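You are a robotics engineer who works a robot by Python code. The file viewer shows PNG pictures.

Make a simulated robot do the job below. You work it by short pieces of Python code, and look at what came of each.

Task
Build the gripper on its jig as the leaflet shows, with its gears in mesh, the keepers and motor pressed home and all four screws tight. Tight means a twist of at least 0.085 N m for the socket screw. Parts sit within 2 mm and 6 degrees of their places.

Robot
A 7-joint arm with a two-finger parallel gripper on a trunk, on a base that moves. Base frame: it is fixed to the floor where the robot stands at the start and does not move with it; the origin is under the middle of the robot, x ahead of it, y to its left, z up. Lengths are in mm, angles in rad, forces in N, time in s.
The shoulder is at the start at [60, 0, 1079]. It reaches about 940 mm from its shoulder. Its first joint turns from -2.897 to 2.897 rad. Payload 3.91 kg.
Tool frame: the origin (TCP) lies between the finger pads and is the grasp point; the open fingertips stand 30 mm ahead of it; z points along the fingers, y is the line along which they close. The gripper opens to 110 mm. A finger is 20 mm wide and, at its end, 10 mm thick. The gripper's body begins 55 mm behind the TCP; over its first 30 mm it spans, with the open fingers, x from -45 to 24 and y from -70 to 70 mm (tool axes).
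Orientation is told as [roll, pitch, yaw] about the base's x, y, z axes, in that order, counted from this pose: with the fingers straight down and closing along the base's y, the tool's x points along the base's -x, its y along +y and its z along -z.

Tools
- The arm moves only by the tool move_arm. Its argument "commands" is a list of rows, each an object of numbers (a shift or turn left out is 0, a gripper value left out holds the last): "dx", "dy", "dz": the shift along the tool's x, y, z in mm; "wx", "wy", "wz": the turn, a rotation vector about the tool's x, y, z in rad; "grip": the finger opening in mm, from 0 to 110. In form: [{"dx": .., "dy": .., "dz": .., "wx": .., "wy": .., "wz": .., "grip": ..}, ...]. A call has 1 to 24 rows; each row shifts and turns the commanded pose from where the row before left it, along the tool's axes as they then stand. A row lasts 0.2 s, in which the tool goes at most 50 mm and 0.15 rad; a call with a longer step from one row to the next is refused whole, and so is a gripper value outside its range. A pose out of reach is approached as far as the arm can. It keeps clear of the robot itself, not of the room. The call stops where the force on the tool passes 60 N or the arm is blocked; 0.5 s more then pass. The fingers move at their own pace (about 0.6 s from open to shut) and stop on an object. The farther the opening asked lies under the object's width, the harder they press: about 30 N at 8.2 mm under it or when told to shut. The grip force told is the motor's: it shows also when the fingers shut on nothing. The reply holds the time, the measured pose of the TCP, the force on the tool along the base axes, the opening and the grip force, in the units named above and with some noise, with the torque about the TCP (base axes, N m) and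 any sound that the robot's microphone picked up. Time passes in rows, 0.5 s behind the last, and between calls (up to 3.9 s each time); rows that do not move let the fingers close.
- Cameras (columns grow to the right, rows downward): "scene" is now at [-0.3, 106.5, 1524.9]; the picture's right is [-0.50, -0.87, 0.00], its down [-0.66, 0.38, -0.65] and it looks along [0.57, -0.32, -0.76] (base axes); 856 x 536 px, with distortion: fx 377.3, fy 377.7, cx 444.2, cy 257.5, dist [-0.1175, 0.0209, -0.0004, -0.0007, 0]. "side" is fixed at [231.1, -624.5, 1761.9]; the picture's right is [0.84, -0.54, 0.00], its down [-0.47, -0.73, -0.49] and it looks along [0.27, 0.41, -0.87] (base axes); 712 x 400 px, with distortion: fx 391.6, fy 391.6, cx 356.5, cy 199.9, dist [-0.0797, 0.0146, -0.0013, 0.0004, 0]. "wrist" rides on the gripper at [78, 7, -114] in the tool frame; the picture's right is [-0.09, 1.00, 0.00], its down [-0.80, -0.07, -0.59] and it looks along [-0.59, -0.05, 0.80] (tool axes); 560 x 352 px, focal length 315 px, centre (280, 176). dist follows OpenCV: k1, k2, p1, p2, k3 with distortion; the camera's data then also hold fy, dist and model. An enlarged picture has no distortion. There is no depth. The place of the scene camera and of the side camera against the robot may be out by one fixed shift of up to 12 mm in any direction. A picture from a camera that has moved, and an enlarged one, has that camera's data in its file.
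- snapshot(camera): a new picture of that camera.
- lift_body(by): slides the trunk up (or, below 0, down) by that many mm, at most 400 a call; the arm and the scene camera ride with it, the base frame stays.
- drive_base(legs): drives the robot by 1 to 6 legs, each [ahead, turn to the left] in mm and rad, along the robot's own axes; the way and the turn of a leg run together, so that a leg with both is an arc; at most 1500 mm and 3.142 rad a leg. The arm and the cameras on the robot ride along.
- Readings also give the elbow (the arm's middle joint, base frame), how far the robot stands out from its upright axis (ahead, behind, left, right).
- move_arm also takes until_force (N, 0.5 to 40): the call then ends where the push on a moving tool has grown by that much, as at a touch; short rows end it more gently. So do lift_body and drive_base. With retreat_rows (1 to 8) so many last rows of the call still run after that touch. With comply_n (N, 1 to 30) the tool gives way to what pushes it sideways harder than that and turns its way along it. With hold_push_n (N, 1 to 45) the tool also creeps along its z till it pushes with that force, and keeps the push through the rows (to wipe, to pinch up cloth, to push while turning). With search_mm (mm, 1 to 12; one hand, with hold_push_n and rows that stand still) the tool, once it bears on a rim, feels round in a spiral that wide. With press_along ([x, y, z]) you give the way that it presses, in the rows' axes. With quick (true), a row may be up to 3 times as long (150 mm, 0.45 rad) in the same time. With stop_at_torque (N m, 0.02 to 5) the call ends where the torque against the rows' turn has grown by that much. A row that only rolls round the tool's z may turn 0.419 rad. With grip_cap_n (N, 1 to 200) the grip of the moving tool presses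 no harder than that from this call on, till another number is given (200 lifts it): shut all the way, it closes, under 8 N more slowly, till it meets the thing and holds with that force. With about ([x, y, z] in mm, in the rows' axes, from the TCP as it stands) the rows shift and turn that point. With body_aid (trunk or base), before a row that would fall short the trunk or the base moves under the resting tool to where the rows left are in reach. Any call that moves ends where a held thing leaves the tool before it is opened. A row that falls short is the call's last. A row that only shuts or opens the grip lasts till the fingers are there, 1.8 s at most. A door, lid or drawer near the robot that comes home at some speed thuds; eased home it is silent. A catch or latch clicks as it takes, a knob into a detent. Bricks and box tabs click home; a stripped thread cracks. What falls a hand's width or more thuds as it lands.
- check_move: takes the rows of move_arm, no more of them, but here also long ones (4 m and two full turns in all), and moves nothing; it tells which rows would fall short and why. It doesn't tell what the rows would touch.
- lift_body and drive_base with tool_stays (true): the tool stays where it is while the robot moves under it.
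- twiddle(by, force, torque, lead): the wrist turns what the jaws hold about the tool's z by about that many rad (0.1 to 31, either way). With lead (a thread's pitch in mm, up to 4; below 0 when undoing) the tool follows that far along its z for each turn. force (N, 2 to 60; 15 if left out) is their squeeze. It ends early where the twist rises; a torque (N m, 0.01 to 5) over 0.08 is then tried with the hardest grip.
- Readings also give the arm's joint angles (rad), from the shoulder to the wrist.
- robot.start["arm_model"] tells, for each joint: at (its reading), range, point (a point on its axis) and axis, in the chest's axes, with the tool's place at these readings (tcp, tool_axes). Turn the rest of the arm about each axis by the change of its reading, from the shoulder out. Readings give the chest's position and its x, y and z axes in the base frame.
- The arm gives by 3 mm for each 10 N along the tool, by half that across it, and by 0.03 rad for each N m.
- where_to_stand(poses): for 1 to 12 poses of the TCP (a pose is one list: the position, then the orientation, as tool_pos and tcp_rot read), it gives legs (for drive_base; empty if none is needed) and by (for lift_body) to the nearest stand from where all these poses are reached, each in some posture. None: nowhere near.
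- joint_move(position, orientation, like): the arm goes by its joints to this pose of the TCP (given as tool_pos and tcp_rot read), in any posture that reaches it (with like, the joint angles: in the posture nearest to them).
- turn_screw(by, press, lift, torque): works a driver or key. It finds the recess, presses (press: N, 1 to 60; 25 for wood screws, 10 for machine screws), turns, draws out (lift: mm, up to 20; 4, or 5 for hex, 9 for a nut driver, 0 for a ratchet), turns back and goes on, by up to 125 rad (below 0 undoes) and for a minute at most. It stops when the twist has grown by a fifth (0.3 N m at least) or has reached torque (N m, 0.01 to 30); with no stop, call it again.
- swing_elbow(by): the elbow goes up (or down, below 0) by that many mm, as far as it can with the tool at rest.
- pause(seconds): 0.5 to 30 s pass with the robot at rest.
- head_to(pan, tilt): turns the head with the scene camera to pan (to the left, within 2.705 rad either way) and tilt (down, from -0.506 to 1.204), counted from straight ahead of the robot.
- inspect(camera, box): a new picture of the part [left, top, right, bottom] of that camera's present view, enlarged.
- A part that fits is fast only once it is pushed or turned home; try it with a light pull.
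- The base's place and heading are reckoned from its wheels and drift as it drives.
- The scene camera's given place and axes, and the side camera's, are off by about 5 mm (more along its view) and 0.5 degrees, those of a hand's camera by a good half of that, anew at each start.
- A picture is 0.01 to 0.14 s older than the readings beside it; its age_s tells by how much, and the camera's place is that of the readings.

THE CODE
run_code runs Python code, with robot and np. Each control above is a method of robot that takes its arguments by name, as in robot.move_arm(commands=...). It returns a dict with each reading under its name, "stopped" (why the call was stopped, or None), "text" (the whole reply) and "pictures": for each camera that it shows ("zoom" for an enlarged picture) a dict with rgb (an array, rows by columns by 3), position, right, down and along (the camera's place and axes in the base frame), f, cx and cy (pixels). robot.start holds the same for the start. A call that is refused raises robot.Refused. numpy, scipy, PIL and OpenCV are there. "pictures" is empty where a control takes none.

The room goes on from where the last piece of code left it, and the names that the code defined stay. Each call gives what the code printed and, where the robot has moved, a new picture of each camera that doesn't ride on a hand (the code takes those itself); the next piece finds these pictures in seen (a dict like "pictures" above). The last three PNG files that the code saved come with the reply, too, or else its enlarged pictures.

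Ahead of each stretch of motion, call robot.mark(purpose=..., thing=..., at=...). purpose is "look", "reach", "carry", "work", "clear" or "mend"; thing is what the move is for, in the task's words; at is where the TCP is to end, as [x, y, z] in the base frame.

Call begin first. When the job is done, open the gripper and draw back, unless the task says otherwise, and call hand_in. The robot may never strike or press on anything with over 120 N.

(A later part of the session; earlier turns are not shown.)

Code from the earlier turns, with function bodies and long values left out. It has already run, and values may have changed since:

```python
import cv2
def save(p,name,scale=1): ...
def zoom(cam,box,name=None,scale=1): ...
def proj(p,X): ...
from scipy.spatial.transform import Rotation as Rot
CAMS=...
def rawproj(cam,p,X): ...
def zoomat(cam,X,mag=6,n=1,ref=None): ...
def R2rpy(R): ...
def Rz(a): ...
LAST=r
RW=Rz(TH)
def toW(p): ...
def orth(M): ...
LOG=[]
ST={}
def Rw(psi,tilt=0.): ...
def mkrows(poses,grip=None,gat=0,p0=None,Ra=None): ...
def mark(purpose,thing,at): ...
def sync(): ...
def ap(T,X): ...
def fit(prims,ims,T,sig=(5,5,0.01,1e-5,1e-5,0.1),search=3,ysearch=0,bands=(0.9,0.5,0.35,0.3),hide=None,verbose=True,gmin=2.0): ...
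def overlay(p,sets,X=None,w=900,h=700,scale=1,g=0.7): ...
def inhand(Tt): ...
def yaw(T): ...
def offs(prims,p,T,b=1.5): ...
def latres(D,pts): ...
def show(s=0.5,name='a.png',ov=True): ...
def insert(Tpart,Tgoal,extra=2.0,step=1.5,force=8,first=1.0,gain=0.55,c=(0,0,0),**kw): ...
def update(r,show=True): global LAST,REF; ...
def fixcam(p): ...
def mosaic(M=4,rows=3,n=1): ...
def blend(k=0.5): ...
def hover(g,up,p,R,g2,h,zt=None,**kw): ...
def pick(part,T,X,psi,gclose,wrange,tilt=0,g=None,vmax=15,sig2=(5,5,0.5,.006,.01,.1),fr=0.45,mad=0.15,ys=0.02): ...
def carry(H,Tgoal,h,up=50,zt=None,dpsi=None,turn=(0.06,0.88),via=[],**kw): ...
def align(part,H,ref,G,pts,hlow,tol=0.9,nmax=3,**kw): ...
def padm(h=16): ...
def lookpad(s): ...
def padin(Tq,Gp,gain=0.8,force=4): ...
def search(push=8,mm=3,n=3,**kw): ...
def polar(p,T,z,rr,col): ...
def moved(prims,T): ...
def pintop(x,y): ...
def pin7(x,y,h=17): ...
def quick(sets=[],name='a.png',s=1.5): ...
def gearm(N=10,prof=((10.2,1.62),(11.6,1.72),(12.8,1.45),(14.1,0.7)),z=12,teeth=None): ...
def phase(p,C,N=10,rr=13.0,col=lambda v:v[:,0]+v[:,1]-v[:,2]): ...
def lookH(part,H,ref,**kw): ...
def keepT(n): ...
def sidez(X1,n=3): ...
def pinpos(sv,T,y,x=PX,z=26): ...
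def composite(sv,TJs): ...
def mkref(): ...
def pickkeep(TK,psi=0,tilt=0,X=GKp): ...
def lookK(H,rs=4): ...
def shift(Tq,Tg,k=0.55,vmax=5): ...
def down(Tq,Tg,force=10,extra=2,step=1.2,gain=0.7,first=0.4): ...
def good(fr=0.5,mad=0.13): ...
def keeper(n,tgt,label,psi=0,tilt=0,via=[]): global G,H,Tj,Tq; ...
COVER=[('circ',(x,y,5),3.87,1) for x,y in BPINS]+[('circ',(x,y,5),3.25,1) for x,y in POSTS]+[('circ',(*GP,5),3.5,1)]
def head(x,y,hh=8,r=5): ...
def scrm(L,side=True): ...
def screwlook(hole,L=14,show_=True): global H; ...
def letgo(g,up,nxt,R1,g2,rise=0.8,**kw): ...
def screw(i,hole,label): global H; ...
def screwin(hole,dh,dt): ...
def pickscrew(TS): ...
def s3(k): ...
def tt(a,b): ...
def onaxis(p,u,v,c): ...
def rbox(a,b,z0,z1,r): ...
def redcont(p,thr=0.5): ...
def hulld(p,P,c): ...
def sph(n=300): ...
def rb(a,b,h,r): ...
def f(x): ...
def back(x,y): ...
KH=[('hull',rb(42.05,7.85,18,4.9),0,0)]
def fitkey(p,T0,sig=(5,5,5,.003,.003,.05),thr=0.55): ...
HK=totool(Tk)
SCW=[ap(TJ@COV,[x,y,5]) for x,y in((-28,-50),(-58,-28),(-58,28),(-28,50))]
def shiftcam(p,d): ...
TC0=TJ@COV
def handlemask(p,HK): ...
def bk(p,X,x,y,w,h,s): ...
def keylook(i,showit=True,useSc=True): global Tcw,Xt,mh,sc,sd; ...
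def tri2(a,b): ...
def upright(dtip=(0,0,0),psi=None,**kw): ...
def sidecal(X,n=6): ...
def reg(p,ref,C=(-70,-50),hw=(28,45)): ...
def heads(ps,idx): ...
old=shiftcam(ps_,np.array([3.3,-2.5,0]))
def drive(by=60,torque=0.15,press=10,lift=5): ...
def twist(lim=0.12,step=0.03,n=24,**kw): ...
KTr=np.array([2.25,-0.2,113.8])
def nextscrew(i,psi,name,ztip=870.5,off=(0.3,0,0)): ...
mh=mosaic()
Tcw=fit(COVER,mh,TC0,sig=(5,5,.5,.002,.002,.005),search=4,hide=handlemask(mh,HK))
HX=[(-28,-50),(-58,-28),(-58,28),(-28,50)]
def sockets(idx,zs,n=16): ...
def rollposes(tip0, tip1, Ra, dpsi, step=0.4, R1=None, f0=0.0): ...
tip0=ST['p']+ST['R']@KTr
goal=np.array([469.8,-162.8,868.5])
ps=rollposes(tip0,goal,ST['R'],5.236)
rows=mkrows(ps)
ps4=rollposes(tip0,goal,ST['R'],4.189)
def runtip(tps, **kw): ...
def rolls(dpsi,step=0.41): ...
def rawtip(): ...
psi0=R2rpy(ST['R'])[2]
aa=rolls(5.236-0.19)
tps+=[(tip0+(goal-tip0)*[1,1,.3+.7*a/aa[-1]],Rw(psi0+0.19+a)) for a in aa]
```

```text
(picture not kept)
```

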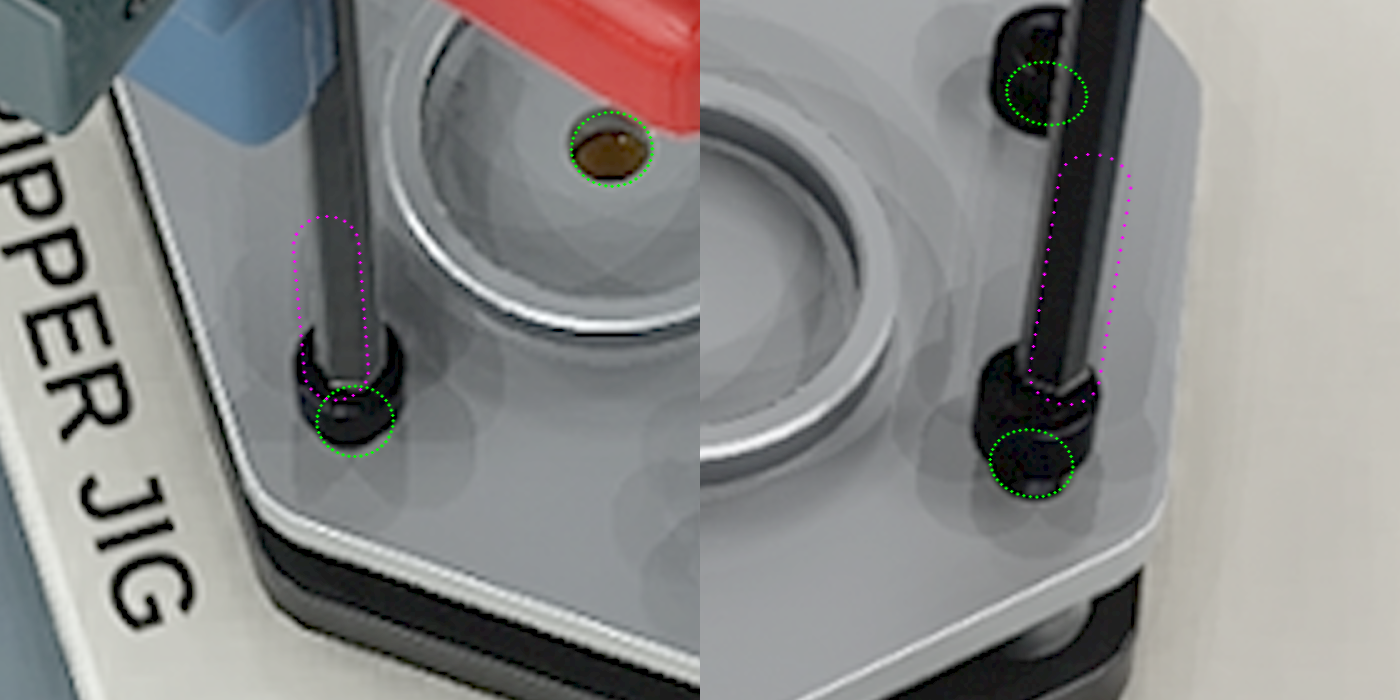

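```python
Xtip,e1=tri2((348,365),(1055,372));Xh,e2=tri2((349,368),(1037,386));dd=Xtip-Xh;print(dd,Xh-SCW[1])
HR=rawtip()-dd;print('head raw',HR)
def dip(dxy,depth,force=5,step=1.0):
    blend(0.5);t0=ST['cp']+ST['cR']@KTr;R=ST['cR'];n=int(np.ceil(depth/step))
    tps=[(t0+[dxy[0],dxy[1],-depth*(k+1)/n],R) for k in range(n)]
    r=runtip(tps,until_force=force);sync();print('  raw tip - head',rawtip()-HR);return r
r=dip(-dd[:2]*0.8,9)
d=keylook(1)
```

```text
[-0.49 -0.81  2.2 ] [ 0.04  0.49 10.39]
head raw [ 469.87 -162.67  865.37]
t588.8 p=[ 468.2 -160.4  975.6] rpy=[0.007, 0.001, 2.237] F=[-0.4 -0.4  0.9] T=[0.03 0.13 0.01] open 15.2 gf 30 | err [-0.3  0.1  2.7] [-2.  4. -0.]
   >> ['stopped in row 8: the force on the tool changed by as much as was asked']
  raw tip - head [-0.73  0.05 -3.62]
  wrist: n 232 mad 0.05 cover off [-2.06  0.02  0.29] [10. -3. -2.] tip - hole [-1.14  0.05  7.66]
   side [ 0.15 -0.86  0.  ] 236
   scene [-1.12  1.76  0.  ] 263
at 589 s; pictures: scene, side, n.png, a.png
```

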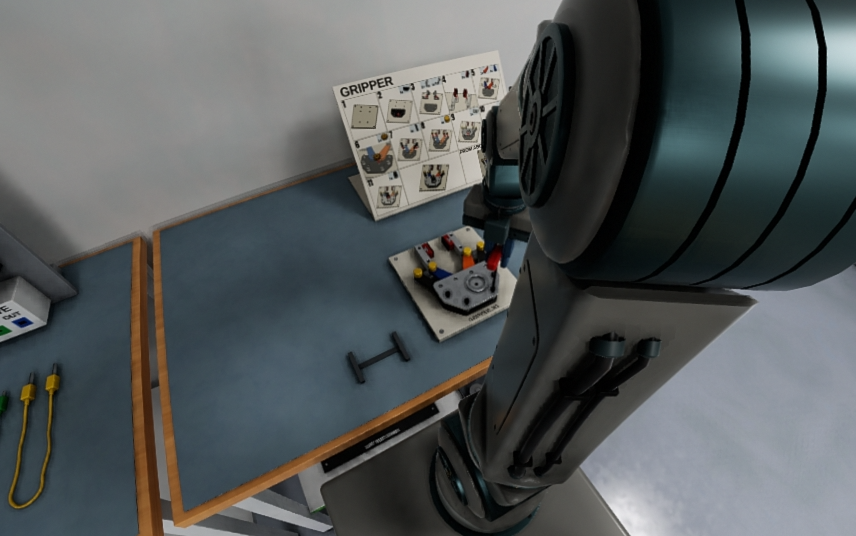

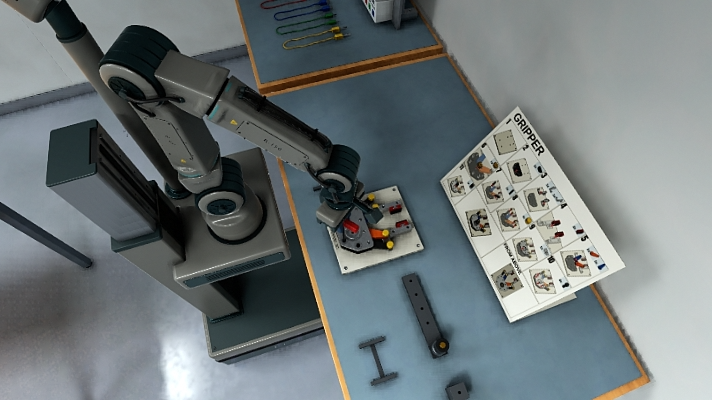

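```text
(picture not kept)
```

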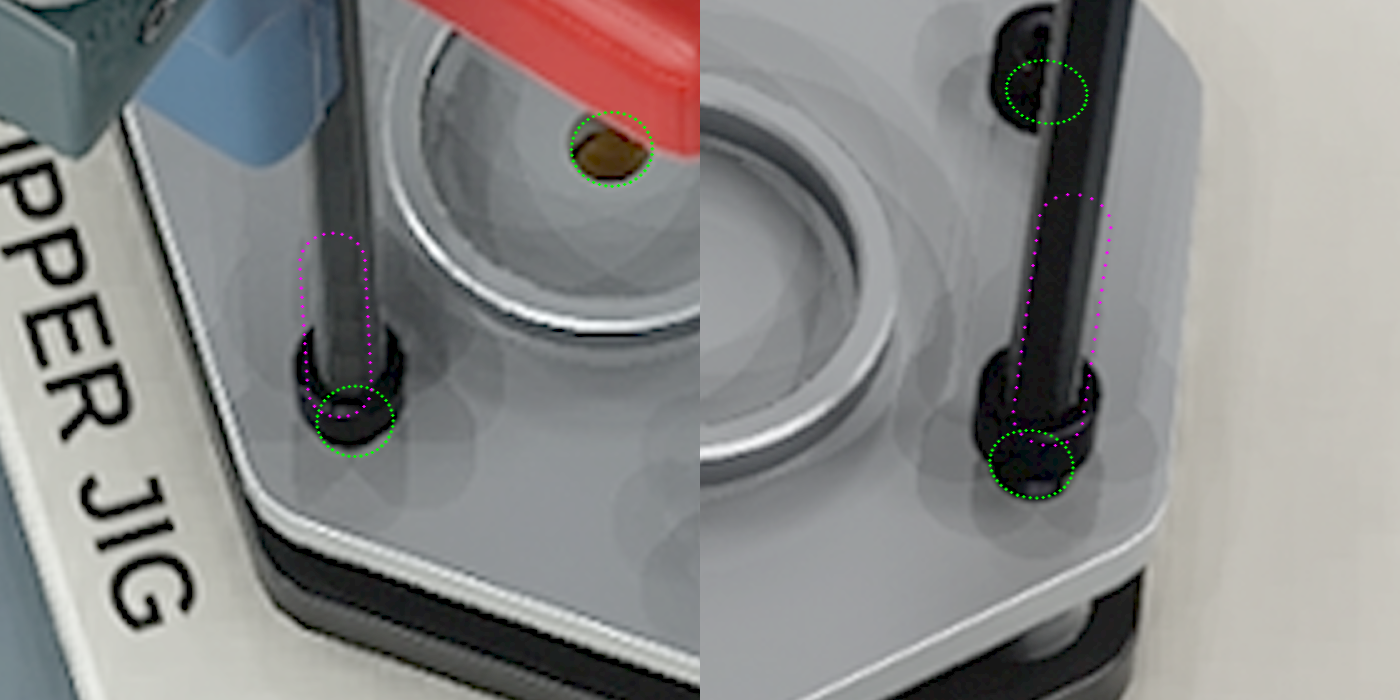

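```python
def stroke(ang=5.236,step=0.36,lim=0.12,push=0.0):
    sync();t0=rawtip();R0_=ST['R'];psi0=R2rpy(R0_)[2];q0=LAST['joint angles'][6]
    aa=rolls(ang,step);assert len(aa)<=24
    tps=[(t0-[0,0,a/6.283+push*min(1,(k+1)/3)],R0_@Rz(a)) for k,a in enumerate(aa)]
    r=runtip(tps,stop_at_torque=lim);sync()
    w=Rot.from_matrix(R0_.T@ST['R']).as_rotvec()[2];dq=r['joint angles'][6]-q0;w+=2*np.pi*np.round((dq-w)/(2*np.pi))
    print('  turned %.3f'%w,'raw tip - head',rawtip()-HR,'q7',r['joint angles'][6]);return r,w
r,w=stroke();TURN=w
new=sidecal(SCW[1]+[0,10,15],6);heads([old,new],[0,1])
```

```text
t592.4 p=[ 467.9 -163.4  975.1] rpy=[-0.004, -0.006, -3.001] F=[-0.9 -0.8  0.4] T=[0.02 0.16 0.03] open 15.2 gf 31 | err [ 0.3 -0.8  0.4] [ 8.  1. -1.]
  turned 5.237 raw tip - head [-0.58  0.16 -4.08] q7 2.417
at 592 s; pictures: scene, side, a.png
```

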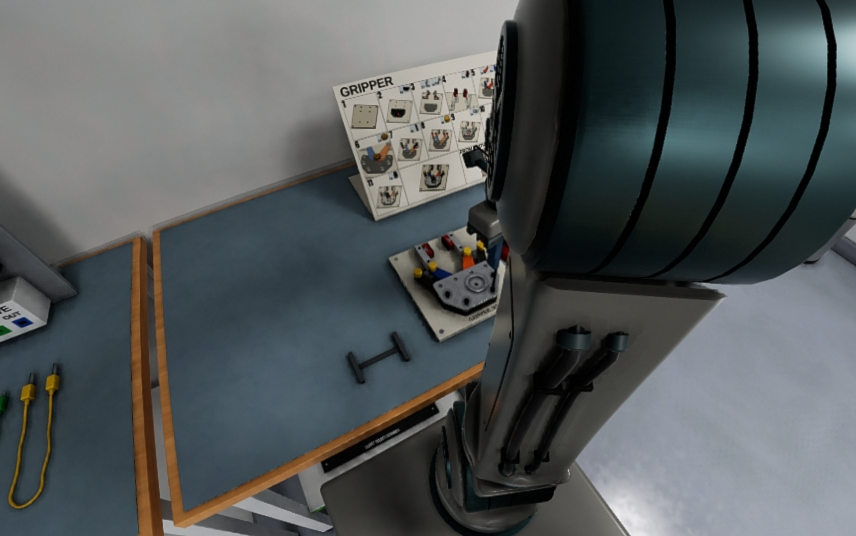

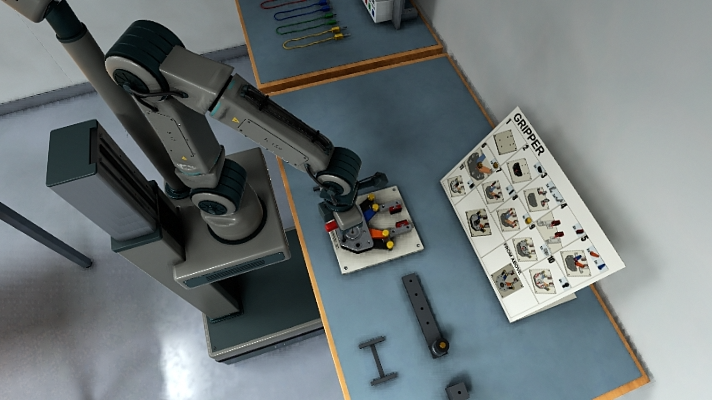

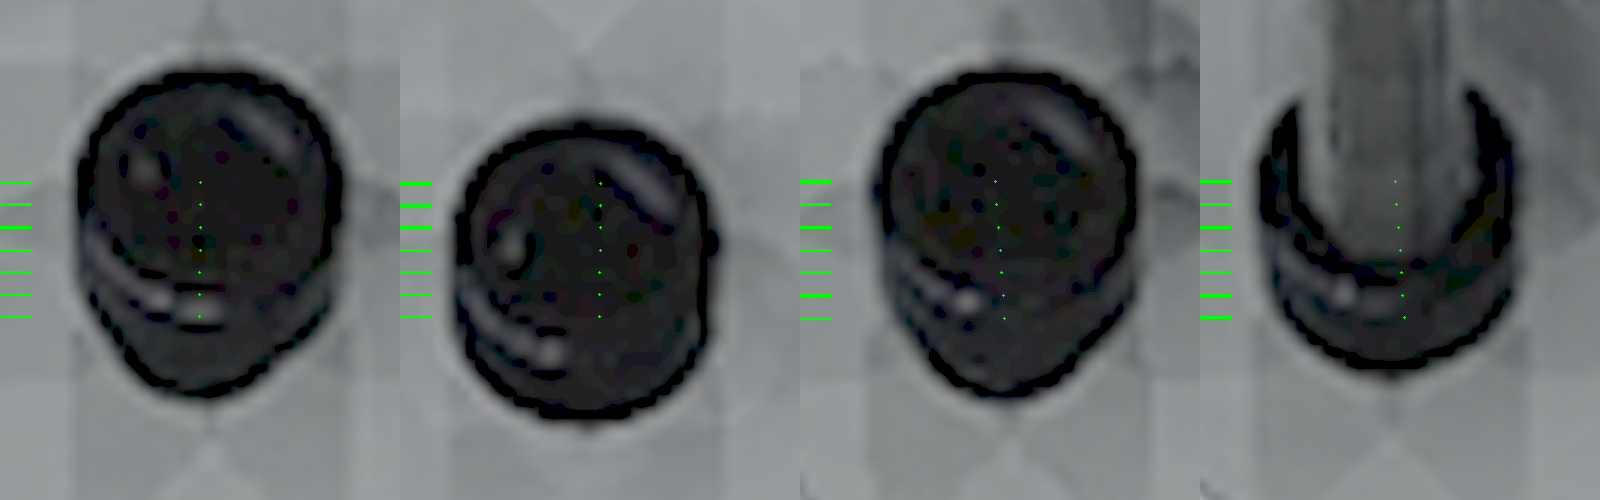

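```python
ST['cp'],ST['cR']=LOG[-1]['cp'].copy(),LOG[-1]['cR'].copy()
def stroke(ang=5.236,step=0.36,lim=0.12,push=0.0):
    t0=ST['cp']+ST['cR']@KTr;Rc=ST['cR'];R0_=ST['R'];q0=LAST['joint angles'][6]
    aa=rolls(ang,step);assert len(aa)<=24
    tps=[(t0-[0,0,a/6.283+push*min(1,(k+1)/3)],Rc@Rz(a)) for k,a in enumerate(aa)]
    r=runtip(tps,stop_at_torque=lim)
    if r['stopped']: sync()
    w=Rot.from_matrix(R0_.T@ST['R']).as_rotvec()[2];dq=r['joint angles'][6]-q0;w+=2*np.pi*np.round((dq-w)/(2*np.pi))
    print('  turned %.3f'%w,'raw tip - head',rawtip()-HR,'q7',r['joint angles'][6]);return r,w
WB=dict(off=np.zeros(3))
def windback(flats=5,up=6.8,back=0.03):
    t0=ST['cp']+ST['cR']@KTr;zb=rawtip()[2];WB['zb']=zb;psi0=R2rpy(ST['R'])[2];Rc=ST['cR'];goal=np.r_[HR[:2],zb+up]+WB['off']
    tps=[(t0+[0,0,2.2],Rc),(t0+[0,0,5.2],Rw(psi0+0.01)),(np.r_[(t0[:2]+goal[:2])/2,goal[2]+0.5],Rw(psi0+0.05))]
    aa=rolls(flats*np.pi/3+back-0.05);tps+=[(tps[2][0]+(goal-tps[2][0])*a/aa[-1],Rw(psi0+0.05+a)) for a in aa]
    r=runtip(tps);e=rawtip()-np.r_[HR[:2],zb+up];print('  aim off',e,'q7',r['joint angles'][6]);return r,e
def reseat(flats=5):
    r,e=windback(flats);WB['off'][:2]-=0.5*e[:2]
    r=dip(-e[:2]*0.8,rawtip()[2]-WB['zb']+3.0,step=1.2);dz=rawtip()[2]-WB['zb'];print('  seated dz %.2f'%dz);return dz
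HR=HR+[-0.3,0,0]
dz=reseat()
if dz<1.2:
    r,w=stroke();TURN+=w
print(TURN)
new=sidecal(SCW[1]+[0,10,15],6);heads([old,new],[0,1])
```

```text
t596.2 p=[ 468.2 -160.8  982.6] rpy=[-0.005, 0.002, 2.264] F=[ 0.6 -0.3 -0.9] T=[-0.01  0.01  0.02] open 15.2 gf 30 | err [0.2 0.2 0.7] [ 2. -5. -2.]
  aim off [0.83 0.42 0.7 ] q7 -2.782
t598.1 p=[ 467.7 -162.8  977.9] rpy=[-0.005, -0.01, 2.265] F=[-1.9  1.2  0.4] T=[0.11 0.02 0.02] open 15.2 gf 30 | err [ 0.3 -1.5  6.1] [10.  5.  0.]
   >> ['stopped in row 7: the force on the tool changed by as much as was asked']
  raw tip - head [-0.54 -0.49 -1.33]
  seated dz 2.74
5.237344018658527
at 598 s; pictures: scene, side, a.png
```

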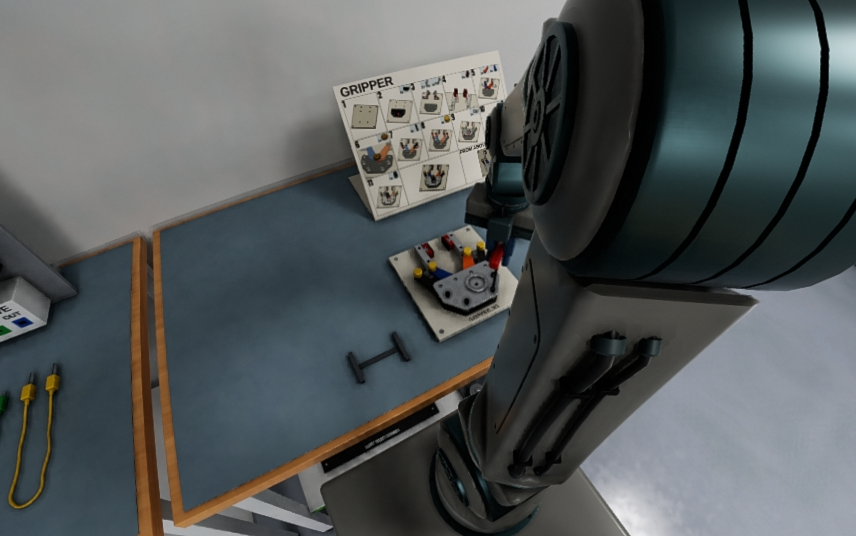

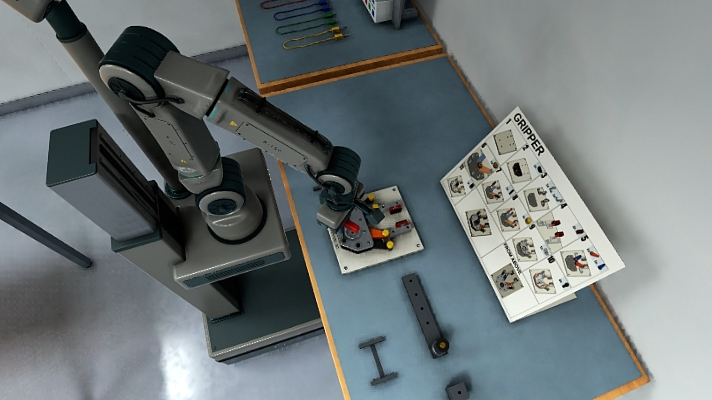

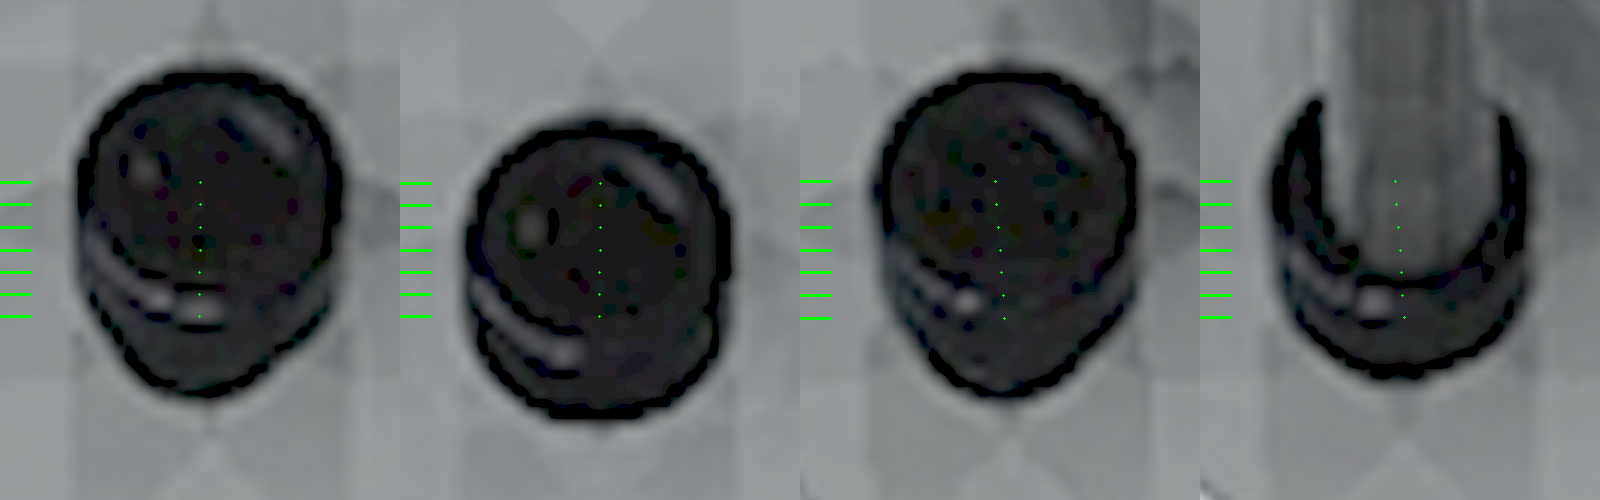

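```python
def stroke(ang=5.236,step=0.38,lim=0.12,push=5,lead=(0.0,0.05,0.08,0.14,0.22)):
    t0=ST['cp']+ST['cR']@KTr;Rc=ST['cR'];R0_=ST['R'];q0=LAST['joint angles'][6];z0=rawtip()[2]
    a0=list(np.cumsum([min(v,step) for v in lead])) if len(lead) else [];b0=a0[-1] if a0 else 0
    n=int(np.ceil((ang-b0)/step+0.5));v=np.ones(n);v[-1]=0.5;aa=np.r_[a0,b0+(ang-b0)*np.cumsum(v)/v.sum()];assert len(aa)<=24
    tps=[(t0-[0,0,a/6.283],Rc@Rz(a)) for a in aa]
    r=runtip(tps,stop_at_torque=lim,**({'hold_push_n':push} if push else {}))
    if r['stopped']: sync()
    elif push: ST['cp']=np.r_[ST['cp'][:2],ST['p'][2]-0.3*max(0,r['ft_force'][2])]
    w=Rot.from_matrix(R0_.T@ST['R']).as_rotvec()[2];dq=r['joint angles'][6]-q0;w+=2*np.pi*np.round((dq-w)/(2*np.pi))
    print('  turned %.3f'%w,'sank %.2f'%(z0-rawtip()[2]),'raw tip - head',rawtip()-HR,'q7',r['joint angles'][6]);return r,w
r,w=stroke(5.27);TURN+=w
new=sidecal(SCW[1]+[0,10,15],6);heads([old,new],[0,1])
```

```text
t602.3 p=[ 466.8 -163.6  973.8] rpy=[-0.001, 0.006, -3.011] F=[0.  1.  6.5] T=[0.06 0.08 0.01] open 15.2 gf 30 | err [-0.3  1.2 -3.2] [-8. -8. -6.]
  turned 5.276 sank 4.02 raw tip - head [ 0.03 -0.2  -5.36] q7 2.419
at 602 s; pictures: scene, side, a.png
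```

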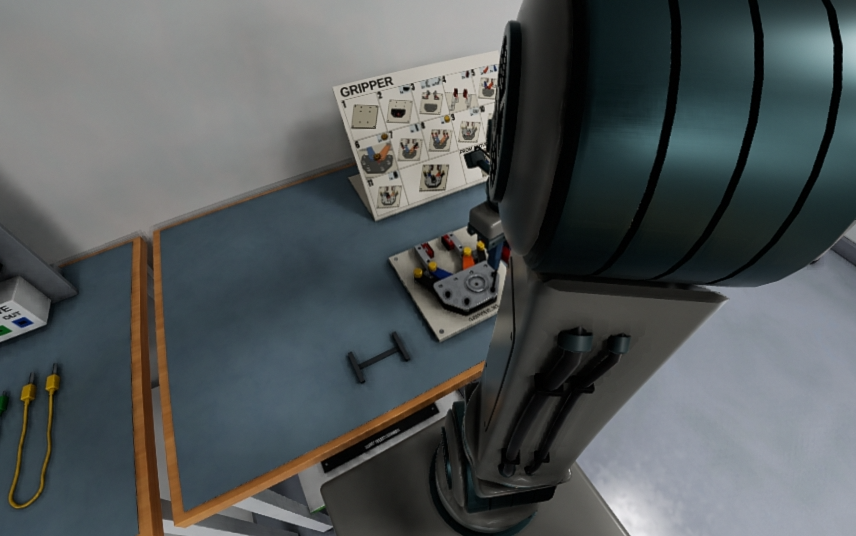

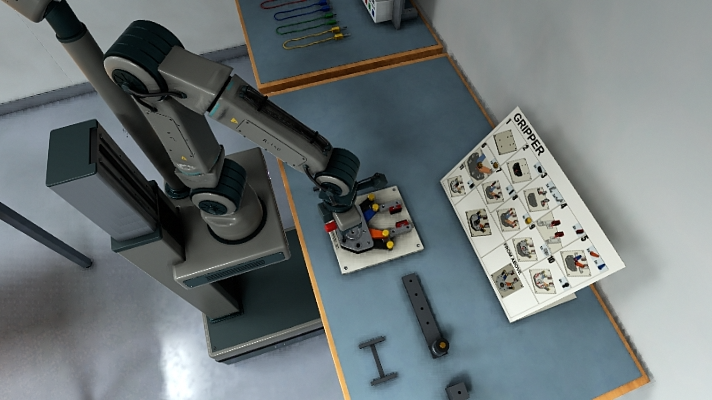

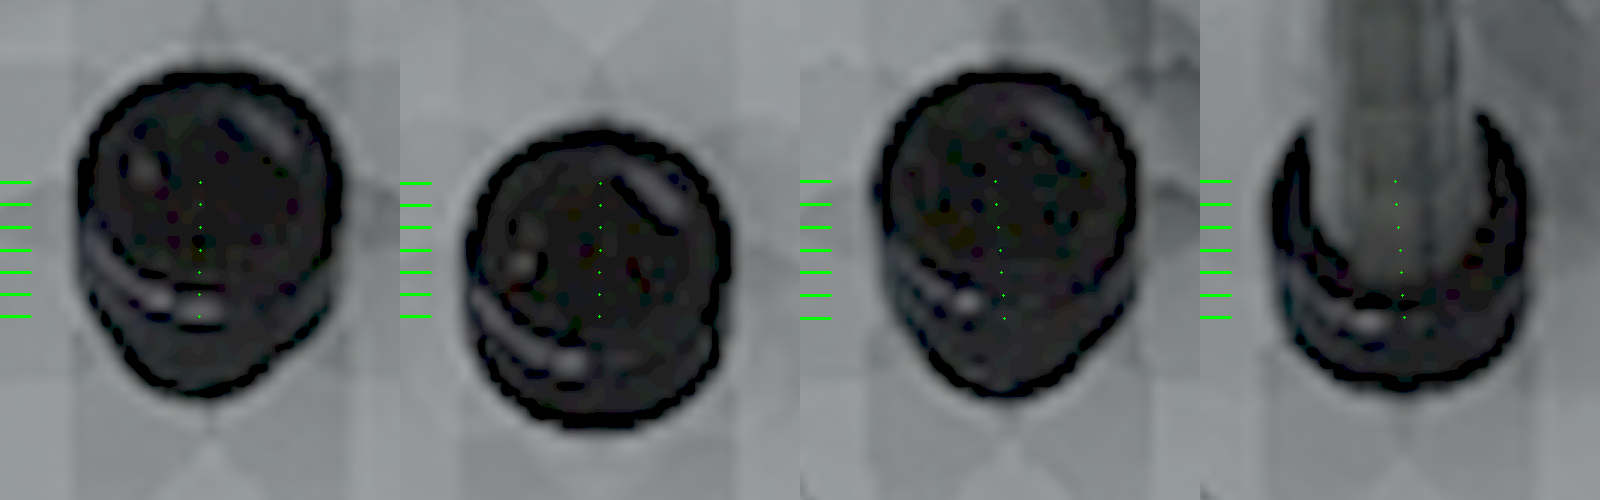

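```python
def windback(flats=5,up=6.8,back=0.02):
    t0=ST['cp']+ST['cR']@KTr;zb=rawtip()[2];WB['zb']=zb;psi0=R2rpy(ST['R'])[2];goal=np.r_[HR[:2],zb+up]+WB['off'];tz=np.r_[t0[:2],zb]
    tps=[(tz+[0,0,1.5],ST['cR']),(tz+[0,0,5.2],Rw(psi0+0.01)),(np.r_[(t0[:2]+goal[:2])/2,goal[2]+0.5],Rw(psi0+0.05))]
    aa=rolls(flats*np.pi/3+back-0.05);tps+=[(tps[2][0]+(goal-tps[2][0])*a/aa[-1],Rw(psi0+0.05+a)) for a in aa]
    r=runtip(tps);e=rawtip()-np.r_[HR[:2],zb+up];print('  aim off',e,'q7',r['joint angles'][6]);return r,e
def reseat(flats=5):
    r,e=windback(flats);WB['off'][:2]-=0.4*e[:2]
    r=dip(-e[:2]*0.6,rawtip()[2]-WB['zb']+3.0,step=1.4);dz=rawtip()[2]-WB['zb'];print('  seated dz %.2f'%dz);return dz
def cycle(**kw):
    dz=reseat()
    if dz>3.7 or np.linalg.norm((rawtip()-HR)[:2])>1.6: print('NOT CENTRED');return None
    zb=WB['zb'];r,w=stroke(2.43-LAST['joint angles'][6]+0.065,**kw);print('  screw sank %.2f'%(zb-rawtip()[2]),'tip z %.2f'%rawtip()[2])
    if r['stopped'] or rawtip()[2]>zb+0.6: return None
    return w
for k in range(2):
    w=cycle()
    if w is None: break
    TURN+=w
print(TURN)
new=sidecal(SCW[1]+[0,10,15],6);heads([old,new],[0,1])
```

```text
t606.1 p=[ 466.9 -160.8  981.5] rpy=[0.002, 0.011, 2.241] F=[ 0.3 -0.4 -0.2] T=[-0.    0.01 -0.03] open 15.2 gf 30 | err [-0.7  0.5  0.9] [-9. -5. -3.]
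  aim off [-0.48 -0.8   0.89] q7 -2.74
t608.0 p=[ 468.3 -160.4  976.2] rpy=[0.002, 0.01, 2.243] F=[-0.7 -0.3 -0.1] T=[-0.02  0.    0.01] open 15.2 gf 30 | err [0.8 0.2 5.8] [-5. -2. -0.]
   >> ['stopped in row 7: the force on the tool changed by as much as was asked']
  raw tip - head [ 0.84 -0.4  -2.97]
  seated dz 2.39
t612.5 p=[ 467.8 -162.4  973. ] rpy=[0.009, -0.001, -3.002] F=[-2.4  0.7  3.7] T=[-0.02  0.28 -0.02] open 15.2 gf 30 | err [ 0.1  0.1 -2.4] [ 0.  5. -5.]
  turned 5.245 sank 3.22 raw tip - head [ 0.37 -0.31 -6.19] q7 2.436
  screw sank 0.83 tip z 859.18
t616.4 p=[ 469.2 -160.7  979.8] rpy=[0.001, -0.0, 2.255] F=[ 0.7  0.6 -1.6] T=[0.04 0.01 0.01] open 15.2 gf 30 | err [1.4 0.2 0. ] [-0.  1.  1.]
  aim off [1.06 0.28 0.03] q7 -2.772
t618.5 p=[ 467.8 -160.9  973.3] rpy=[0.0, -0.0, 2.252] F=[ 0.2 -0.5 -0.4] T=[ 0.04 -0.03  0.02] open 15.2 gf 30 | err [-0.   0.1  3.3] [ 0. -0. -3.]
   >> ['stopped in row 8: the force on the tool changed by as much as was asked']
  raw tip - head [-0.25  0.19 -5.86]
  seated dz 0.33
t622.8 p=[ 466.9 -162.4  972.1] rpy=[0.004, 0.004, -3.024] F=[ 0.8 -0.2  3.2] T=[-0.06 -0.1   0.  ] open 15.2 gf 30 | err [-0.2  0.6 -0.4] [-4. -5. -3.]
  turned 5.275 sank 1.23 raw tip - head [ 0.06  0.33 -7.1 ] q7 2.447
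  screw sank 0.90 tip z 858.28
21.033400680211265
at 623 s; pictures: scene, side, a.png
```

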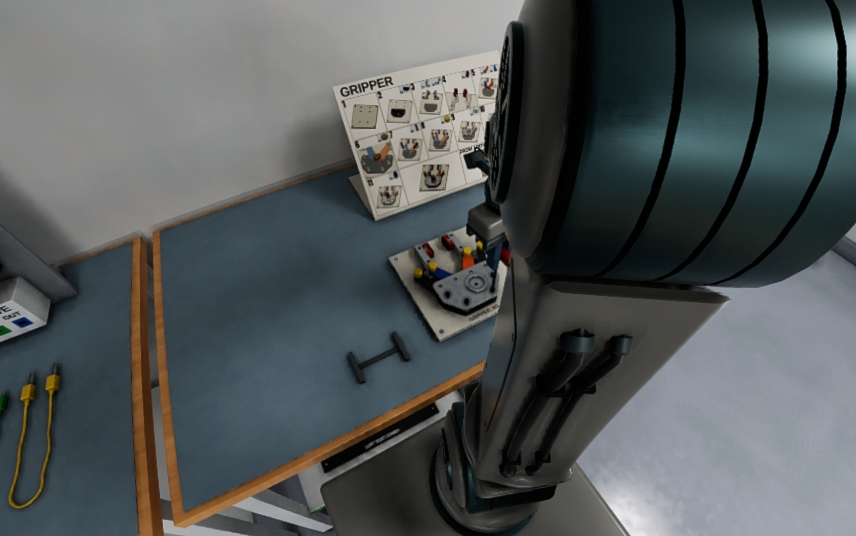

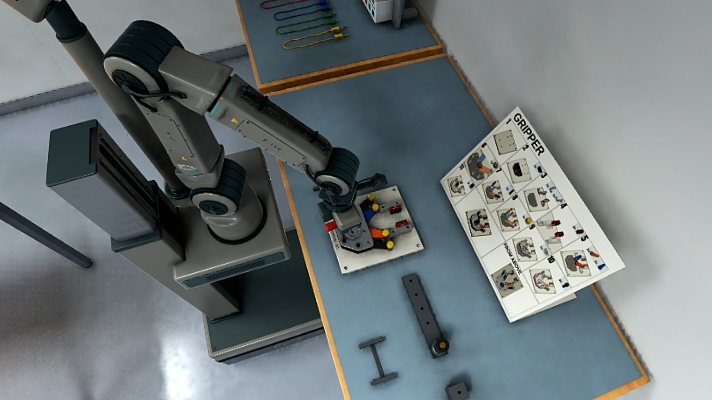

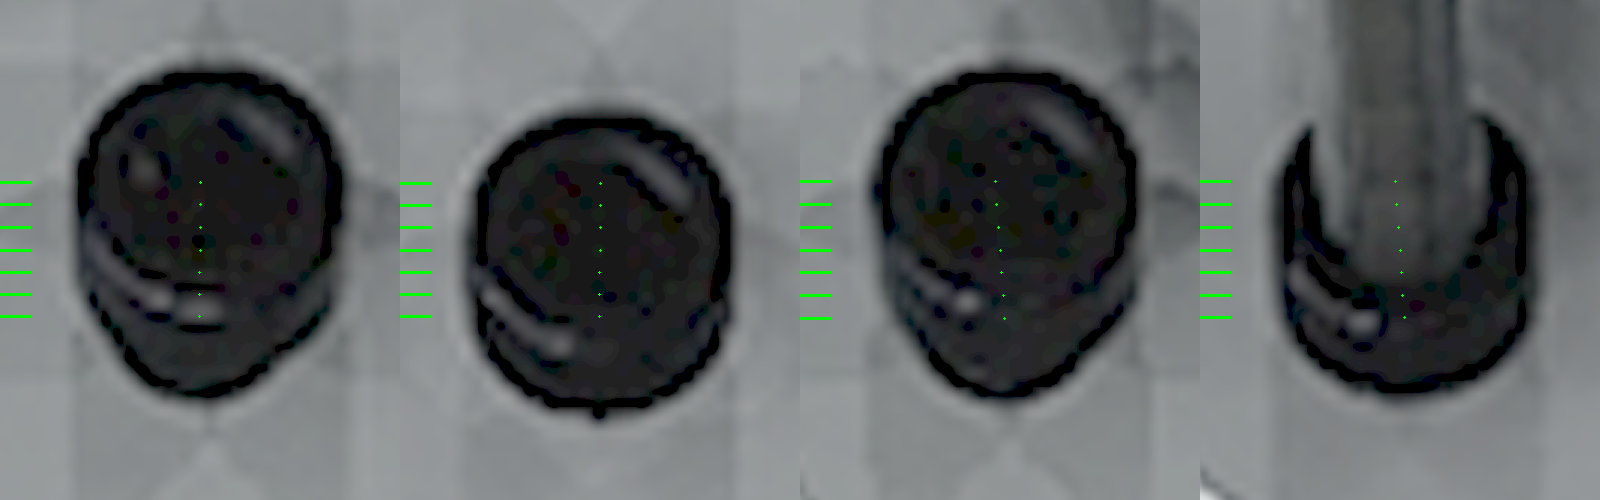

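```python
def slow(step=0.11,lim=0.07,first=True):
    tot=0
    while LAST['joint angles'][6]<2.35:
        left=2.495-LAST['joint angles'][6];ang=min(left,step*22) if left<step*22 or left>step*33 else left/2
        r,w=stroke(ang,step,lim,push=4,lead=(0.0,0.05) if first else ());first=False;tot+=w
        if r['stopped']: return tot,True
    return tot,False
dz=reseat()
assert dz<3.7 and np.linalg.norm((rawtip()-HR)[:2])<1.6
w,hit=slow();TURN+=w;print(TURN,hit,'tip z',rawtip()[2])
new=sidecal(SCW[1]+[0,10,15],6);heads([old,new],[0,1])
```

```text
t626.9 p=[ 467.2 -161.5  978.8] rpy=[-0.003, -0.001, 2.231] F=[ 0.8  0.  -0.8] T=[-0.02 -0.01 -0.02] open 15.2 gf 30 | err [-0.2 -0.5 -0. ] [ 3. -2. -2.]
  aim off [-0.55 -0.21 -0.04] q7 -2.752
t629.0 p=[ 467.2 -161.   972. ] rpy=[-0.004, 0.001, 2.229] F=[ 0.8 -1.2  0.1] T=[-0.   -0.06 -0.01] open 15.2 gf 30 | err [-0.4  0.1  2.9] [ 1. -3. -2.]
   >> ['stopped in row 7: the force on the tool changed by as much as was asked']
  raw tip - head [-0.37  0.19 -7.21]
  seated dz -0.12
Traceback (most recent call last):
  File "code148", line 10, in <module>
    w,hit=slow();TURN+=w;print(TURN,hit,'tip z',rawtip()[2])
          ~~~~^^
  File "code148", line 5, in slow
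    r,w=stroke(ang,step,lim,push=4,lead=(0.0,0.05) if first else ());first=False;tot+=w
        ~~~~~~^^^^^^^^^^^^^^^^^^^^^^^^^^^^^^^^^^^^^^^^^^^^^^^^^^^^^^
  File "code146", line 4, in stroke
    n=int(np.ceil((ang-b0)/step+0.5));v=np.ones(n);v[-1]=0.5;aa=np.r_[a0,b0+(ang-b0)*np.cumsum(v)/v.sum()];assert len(aa)<=24
                                                                                                                  ^^^^^^^^^^^
AssertionError
at 629 s; pictures: scene, side
```

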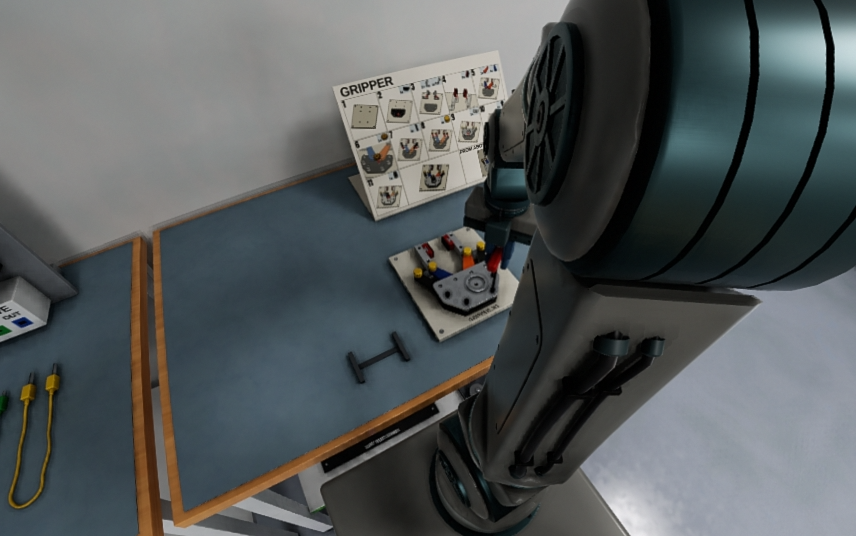

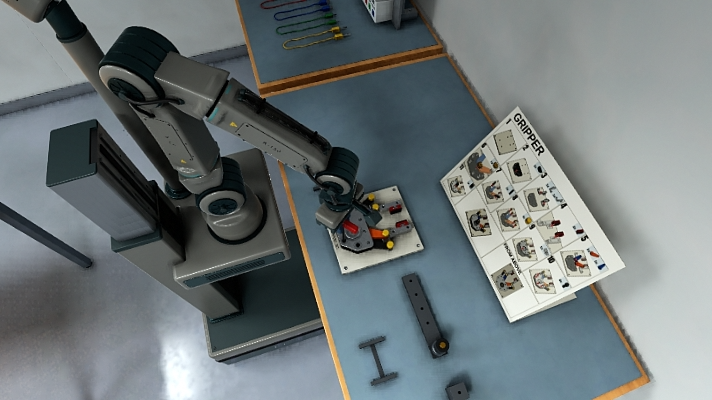

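```python
def slow(step=0.125,lim=0.07,first=True):
    tot=0
    while LAST['joint angles'][6]<2.35:
        left=2.495-LAST['joint angles'][6];mx=step*(21.4 if first else 23.4);ang=left if left<=mx else min(mx,left/np.ceil(left/mx))
        r,w=stroke(ang,step,lim,push=4,lead=(0.0,0.05) if first else ());first=False;tot+=w
        if r['stopped']: return tot,True
    return tot,False
w,hit=slow();TURN+=w;print(TURN,hit,'tip z',rawtip()[2])
new=sidecal(SCW[1]+[0,10,15],6);heads([old,new],[0,1])
```

```text
t634.2 p=[ 471.7 -162.6  971.6] rpy=[-0.003, -0.004, -0.393] F=[ 1.3 -1.1  5.3] T=[-0.04 -0.05  0.01] open 15.2 gf 30 | err [0.8 0.8 0.1] [-6.  1.  4.]
  turned 2.621 sank 0.33 raw tip - head [ 0.24  0.32 -7.54] q7 -0.161
t639.1 p=[ 466.6 -162.6  971.5] rpy=[-0.001, 0.004, -3.053] F=[ 0.9 -0.4  4.9] T=[-0.02 -0.07  0.02] open 15.2 gf 30 | err [0.1 0.5 1.9] [-0.  0. -1.]
  turned 2.661 sank 0.15 raw tip - head [-0.34  0.68 -7.7 ] q7 2.468
26.315452324254803 False tip z 857.6781783293222
at 639 s; pictures: scene, side, a.png
```

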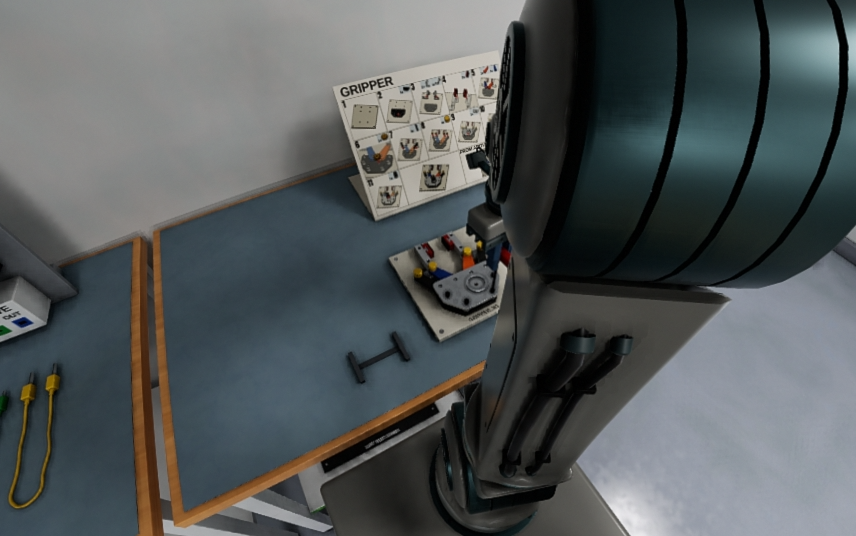

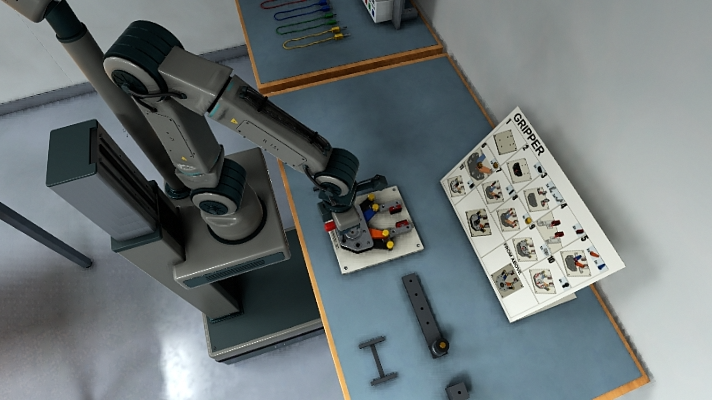

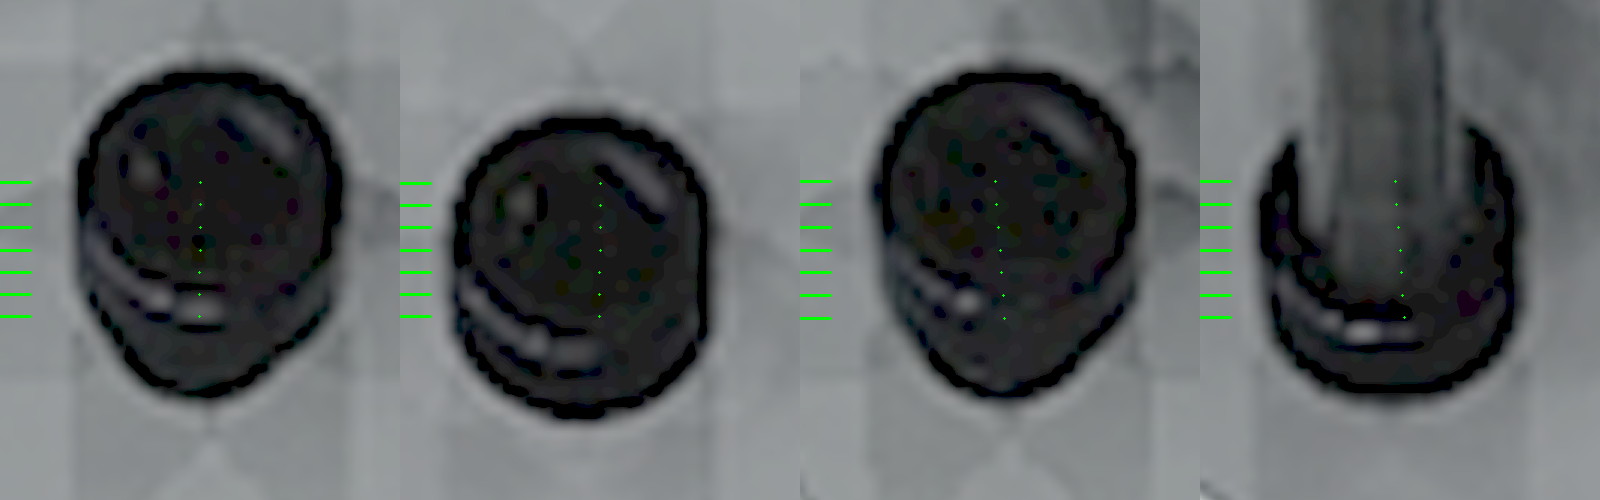

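```python
dz=reseat()
assert dz<3.7 and np.linalg.norm((rawtip()-HR)[:2])<1.6
w,hit=slow();TURN+=w;print(TURN,hit,'tip z',rawtip()[2])
new=sidecal(SCW[1]+[0,10,15],6);heads([old,new],[0,1])
```

```text
t643.0 p=[ 468.5 -158.9  979.4] rpy=[0.003, 0.001, 2.207] F=[ 0.5  0.2 -0.6] T=[ 0.06 -0.04  0.01] open 15.2 gf 30 | err [0.8 2.  1.1] [-3.  2.  4.]
  aim off [0.2  1.76 1.08] q7 -2.712
t645.1 p=[ 467.9 -159.6  970.9] rpy=[0.004, 0.001, 2.206] F=[0.5 0.1 0.7] T=[ 0.07 -0.02 -0.01] open 15.2 gf 30 | err [-0.1  1.4  3. ] [-1.  2.  1.]
   >> ['stopped in row 8: the force on the tool changed by as much as was asked']
  raw tip - head [-0.46  1.1  -8.25]
  seated dz -0.55
t648.7 p=[ 471.  -159.8  971. ] rpy=[-0.002, 0.002, 0.91] F=[-0.4  0.2  0.6] T=[0.02 0.01 0.02] open 15.2 gf 30 | err [-0.5  2.2  0.5] [   1.    1. 1313.]
   >> ['stopped in row 13: the torque grew by the amount asked; the commanded pose is now the measured one']
  turned 1.296 sank -0.04 raw tip - head [ 0.32  0.66 -8.21] q7 -1.443
27.611654282342244 True tip z 857.1673938647284
at 649 s; pictures: scene, side, a.png
```

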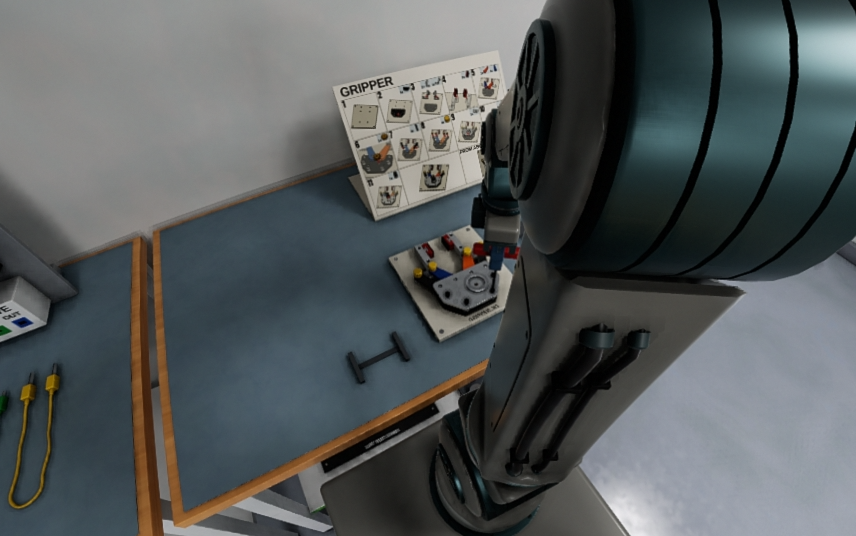

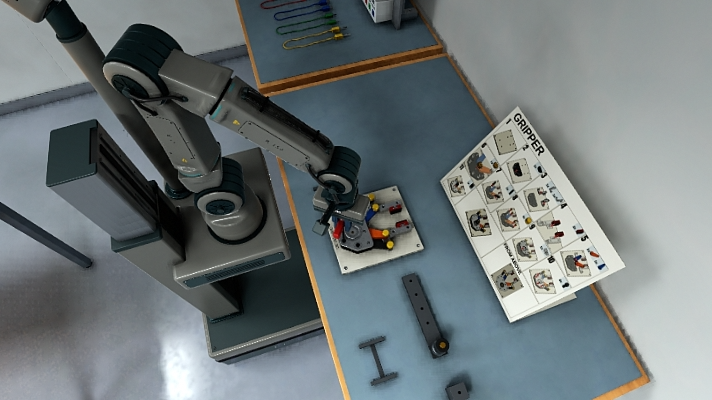

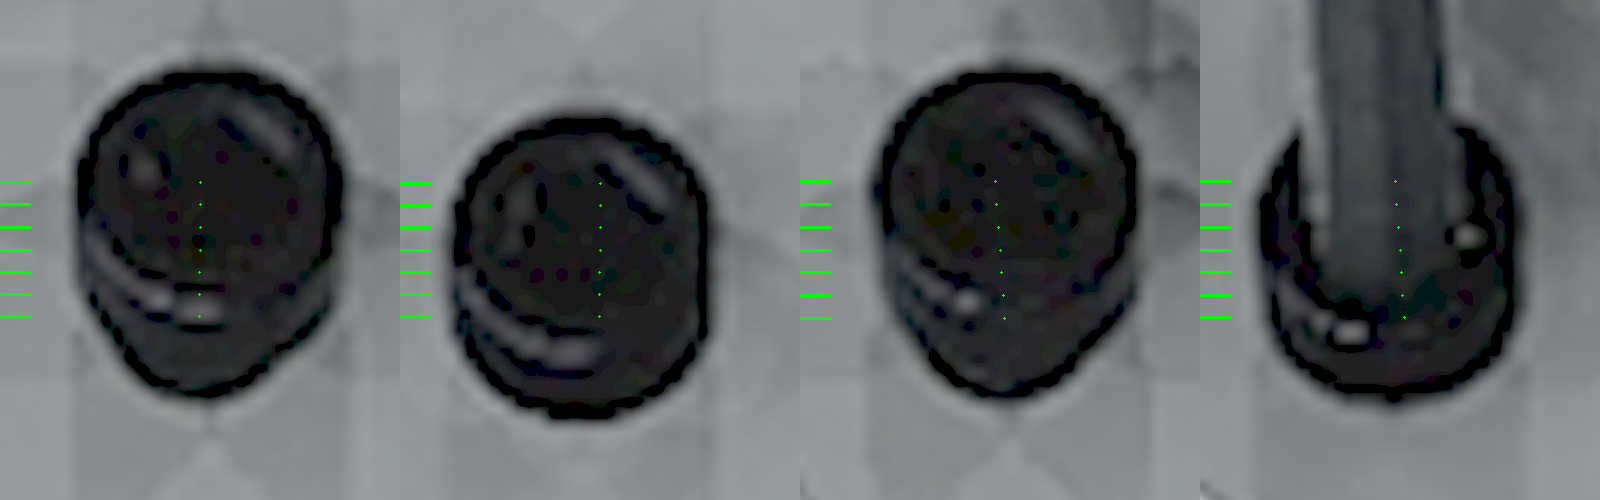

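```python
def twist(lim=0.15,step=0.03,n=24,**kw):
    R0_=ST['R'];T0_=(ST['R'].T@RW@np.array(LAST['ft_torque']))
    r=robot.move_arm(commands=[dict(wz=step)]*n,stop_at_torque=lim,about=[float(v) for v in KTr],**kw);update(r);sync()
    Tt_=ST['R'].T@RW@np.array(r['ft_torque']);w=Rot.from_matrix(R0_.T@ST['R']).as_rotvec()[2];print('  turned %.3f'%w,'torque about tool z before %.3f now %.3f'%(T0_[2],Tt_[2]),'tip z %.2f'%rawtip()[2]);return r
r=twist()
```

```text
t656.2 p=[ 472.2 -161.4  971.1] rpy=[-0.001, 0.001, 0.331] F=[-0.3  0.8  0. ] T=[-0.02 -0.01  0.07] open 15.2 gf 30 | err [ 1.2 -1.6  0.2] [   2.   -0. -579.]
   >> ['stopped in row 20: the torque grew by the amount asked; the commanded pose is now the measured one']
  turned 0.579 torque about tool z before -0.020 now -0.070 tip z 857.34
at 656 s; pictures: scene, side
```

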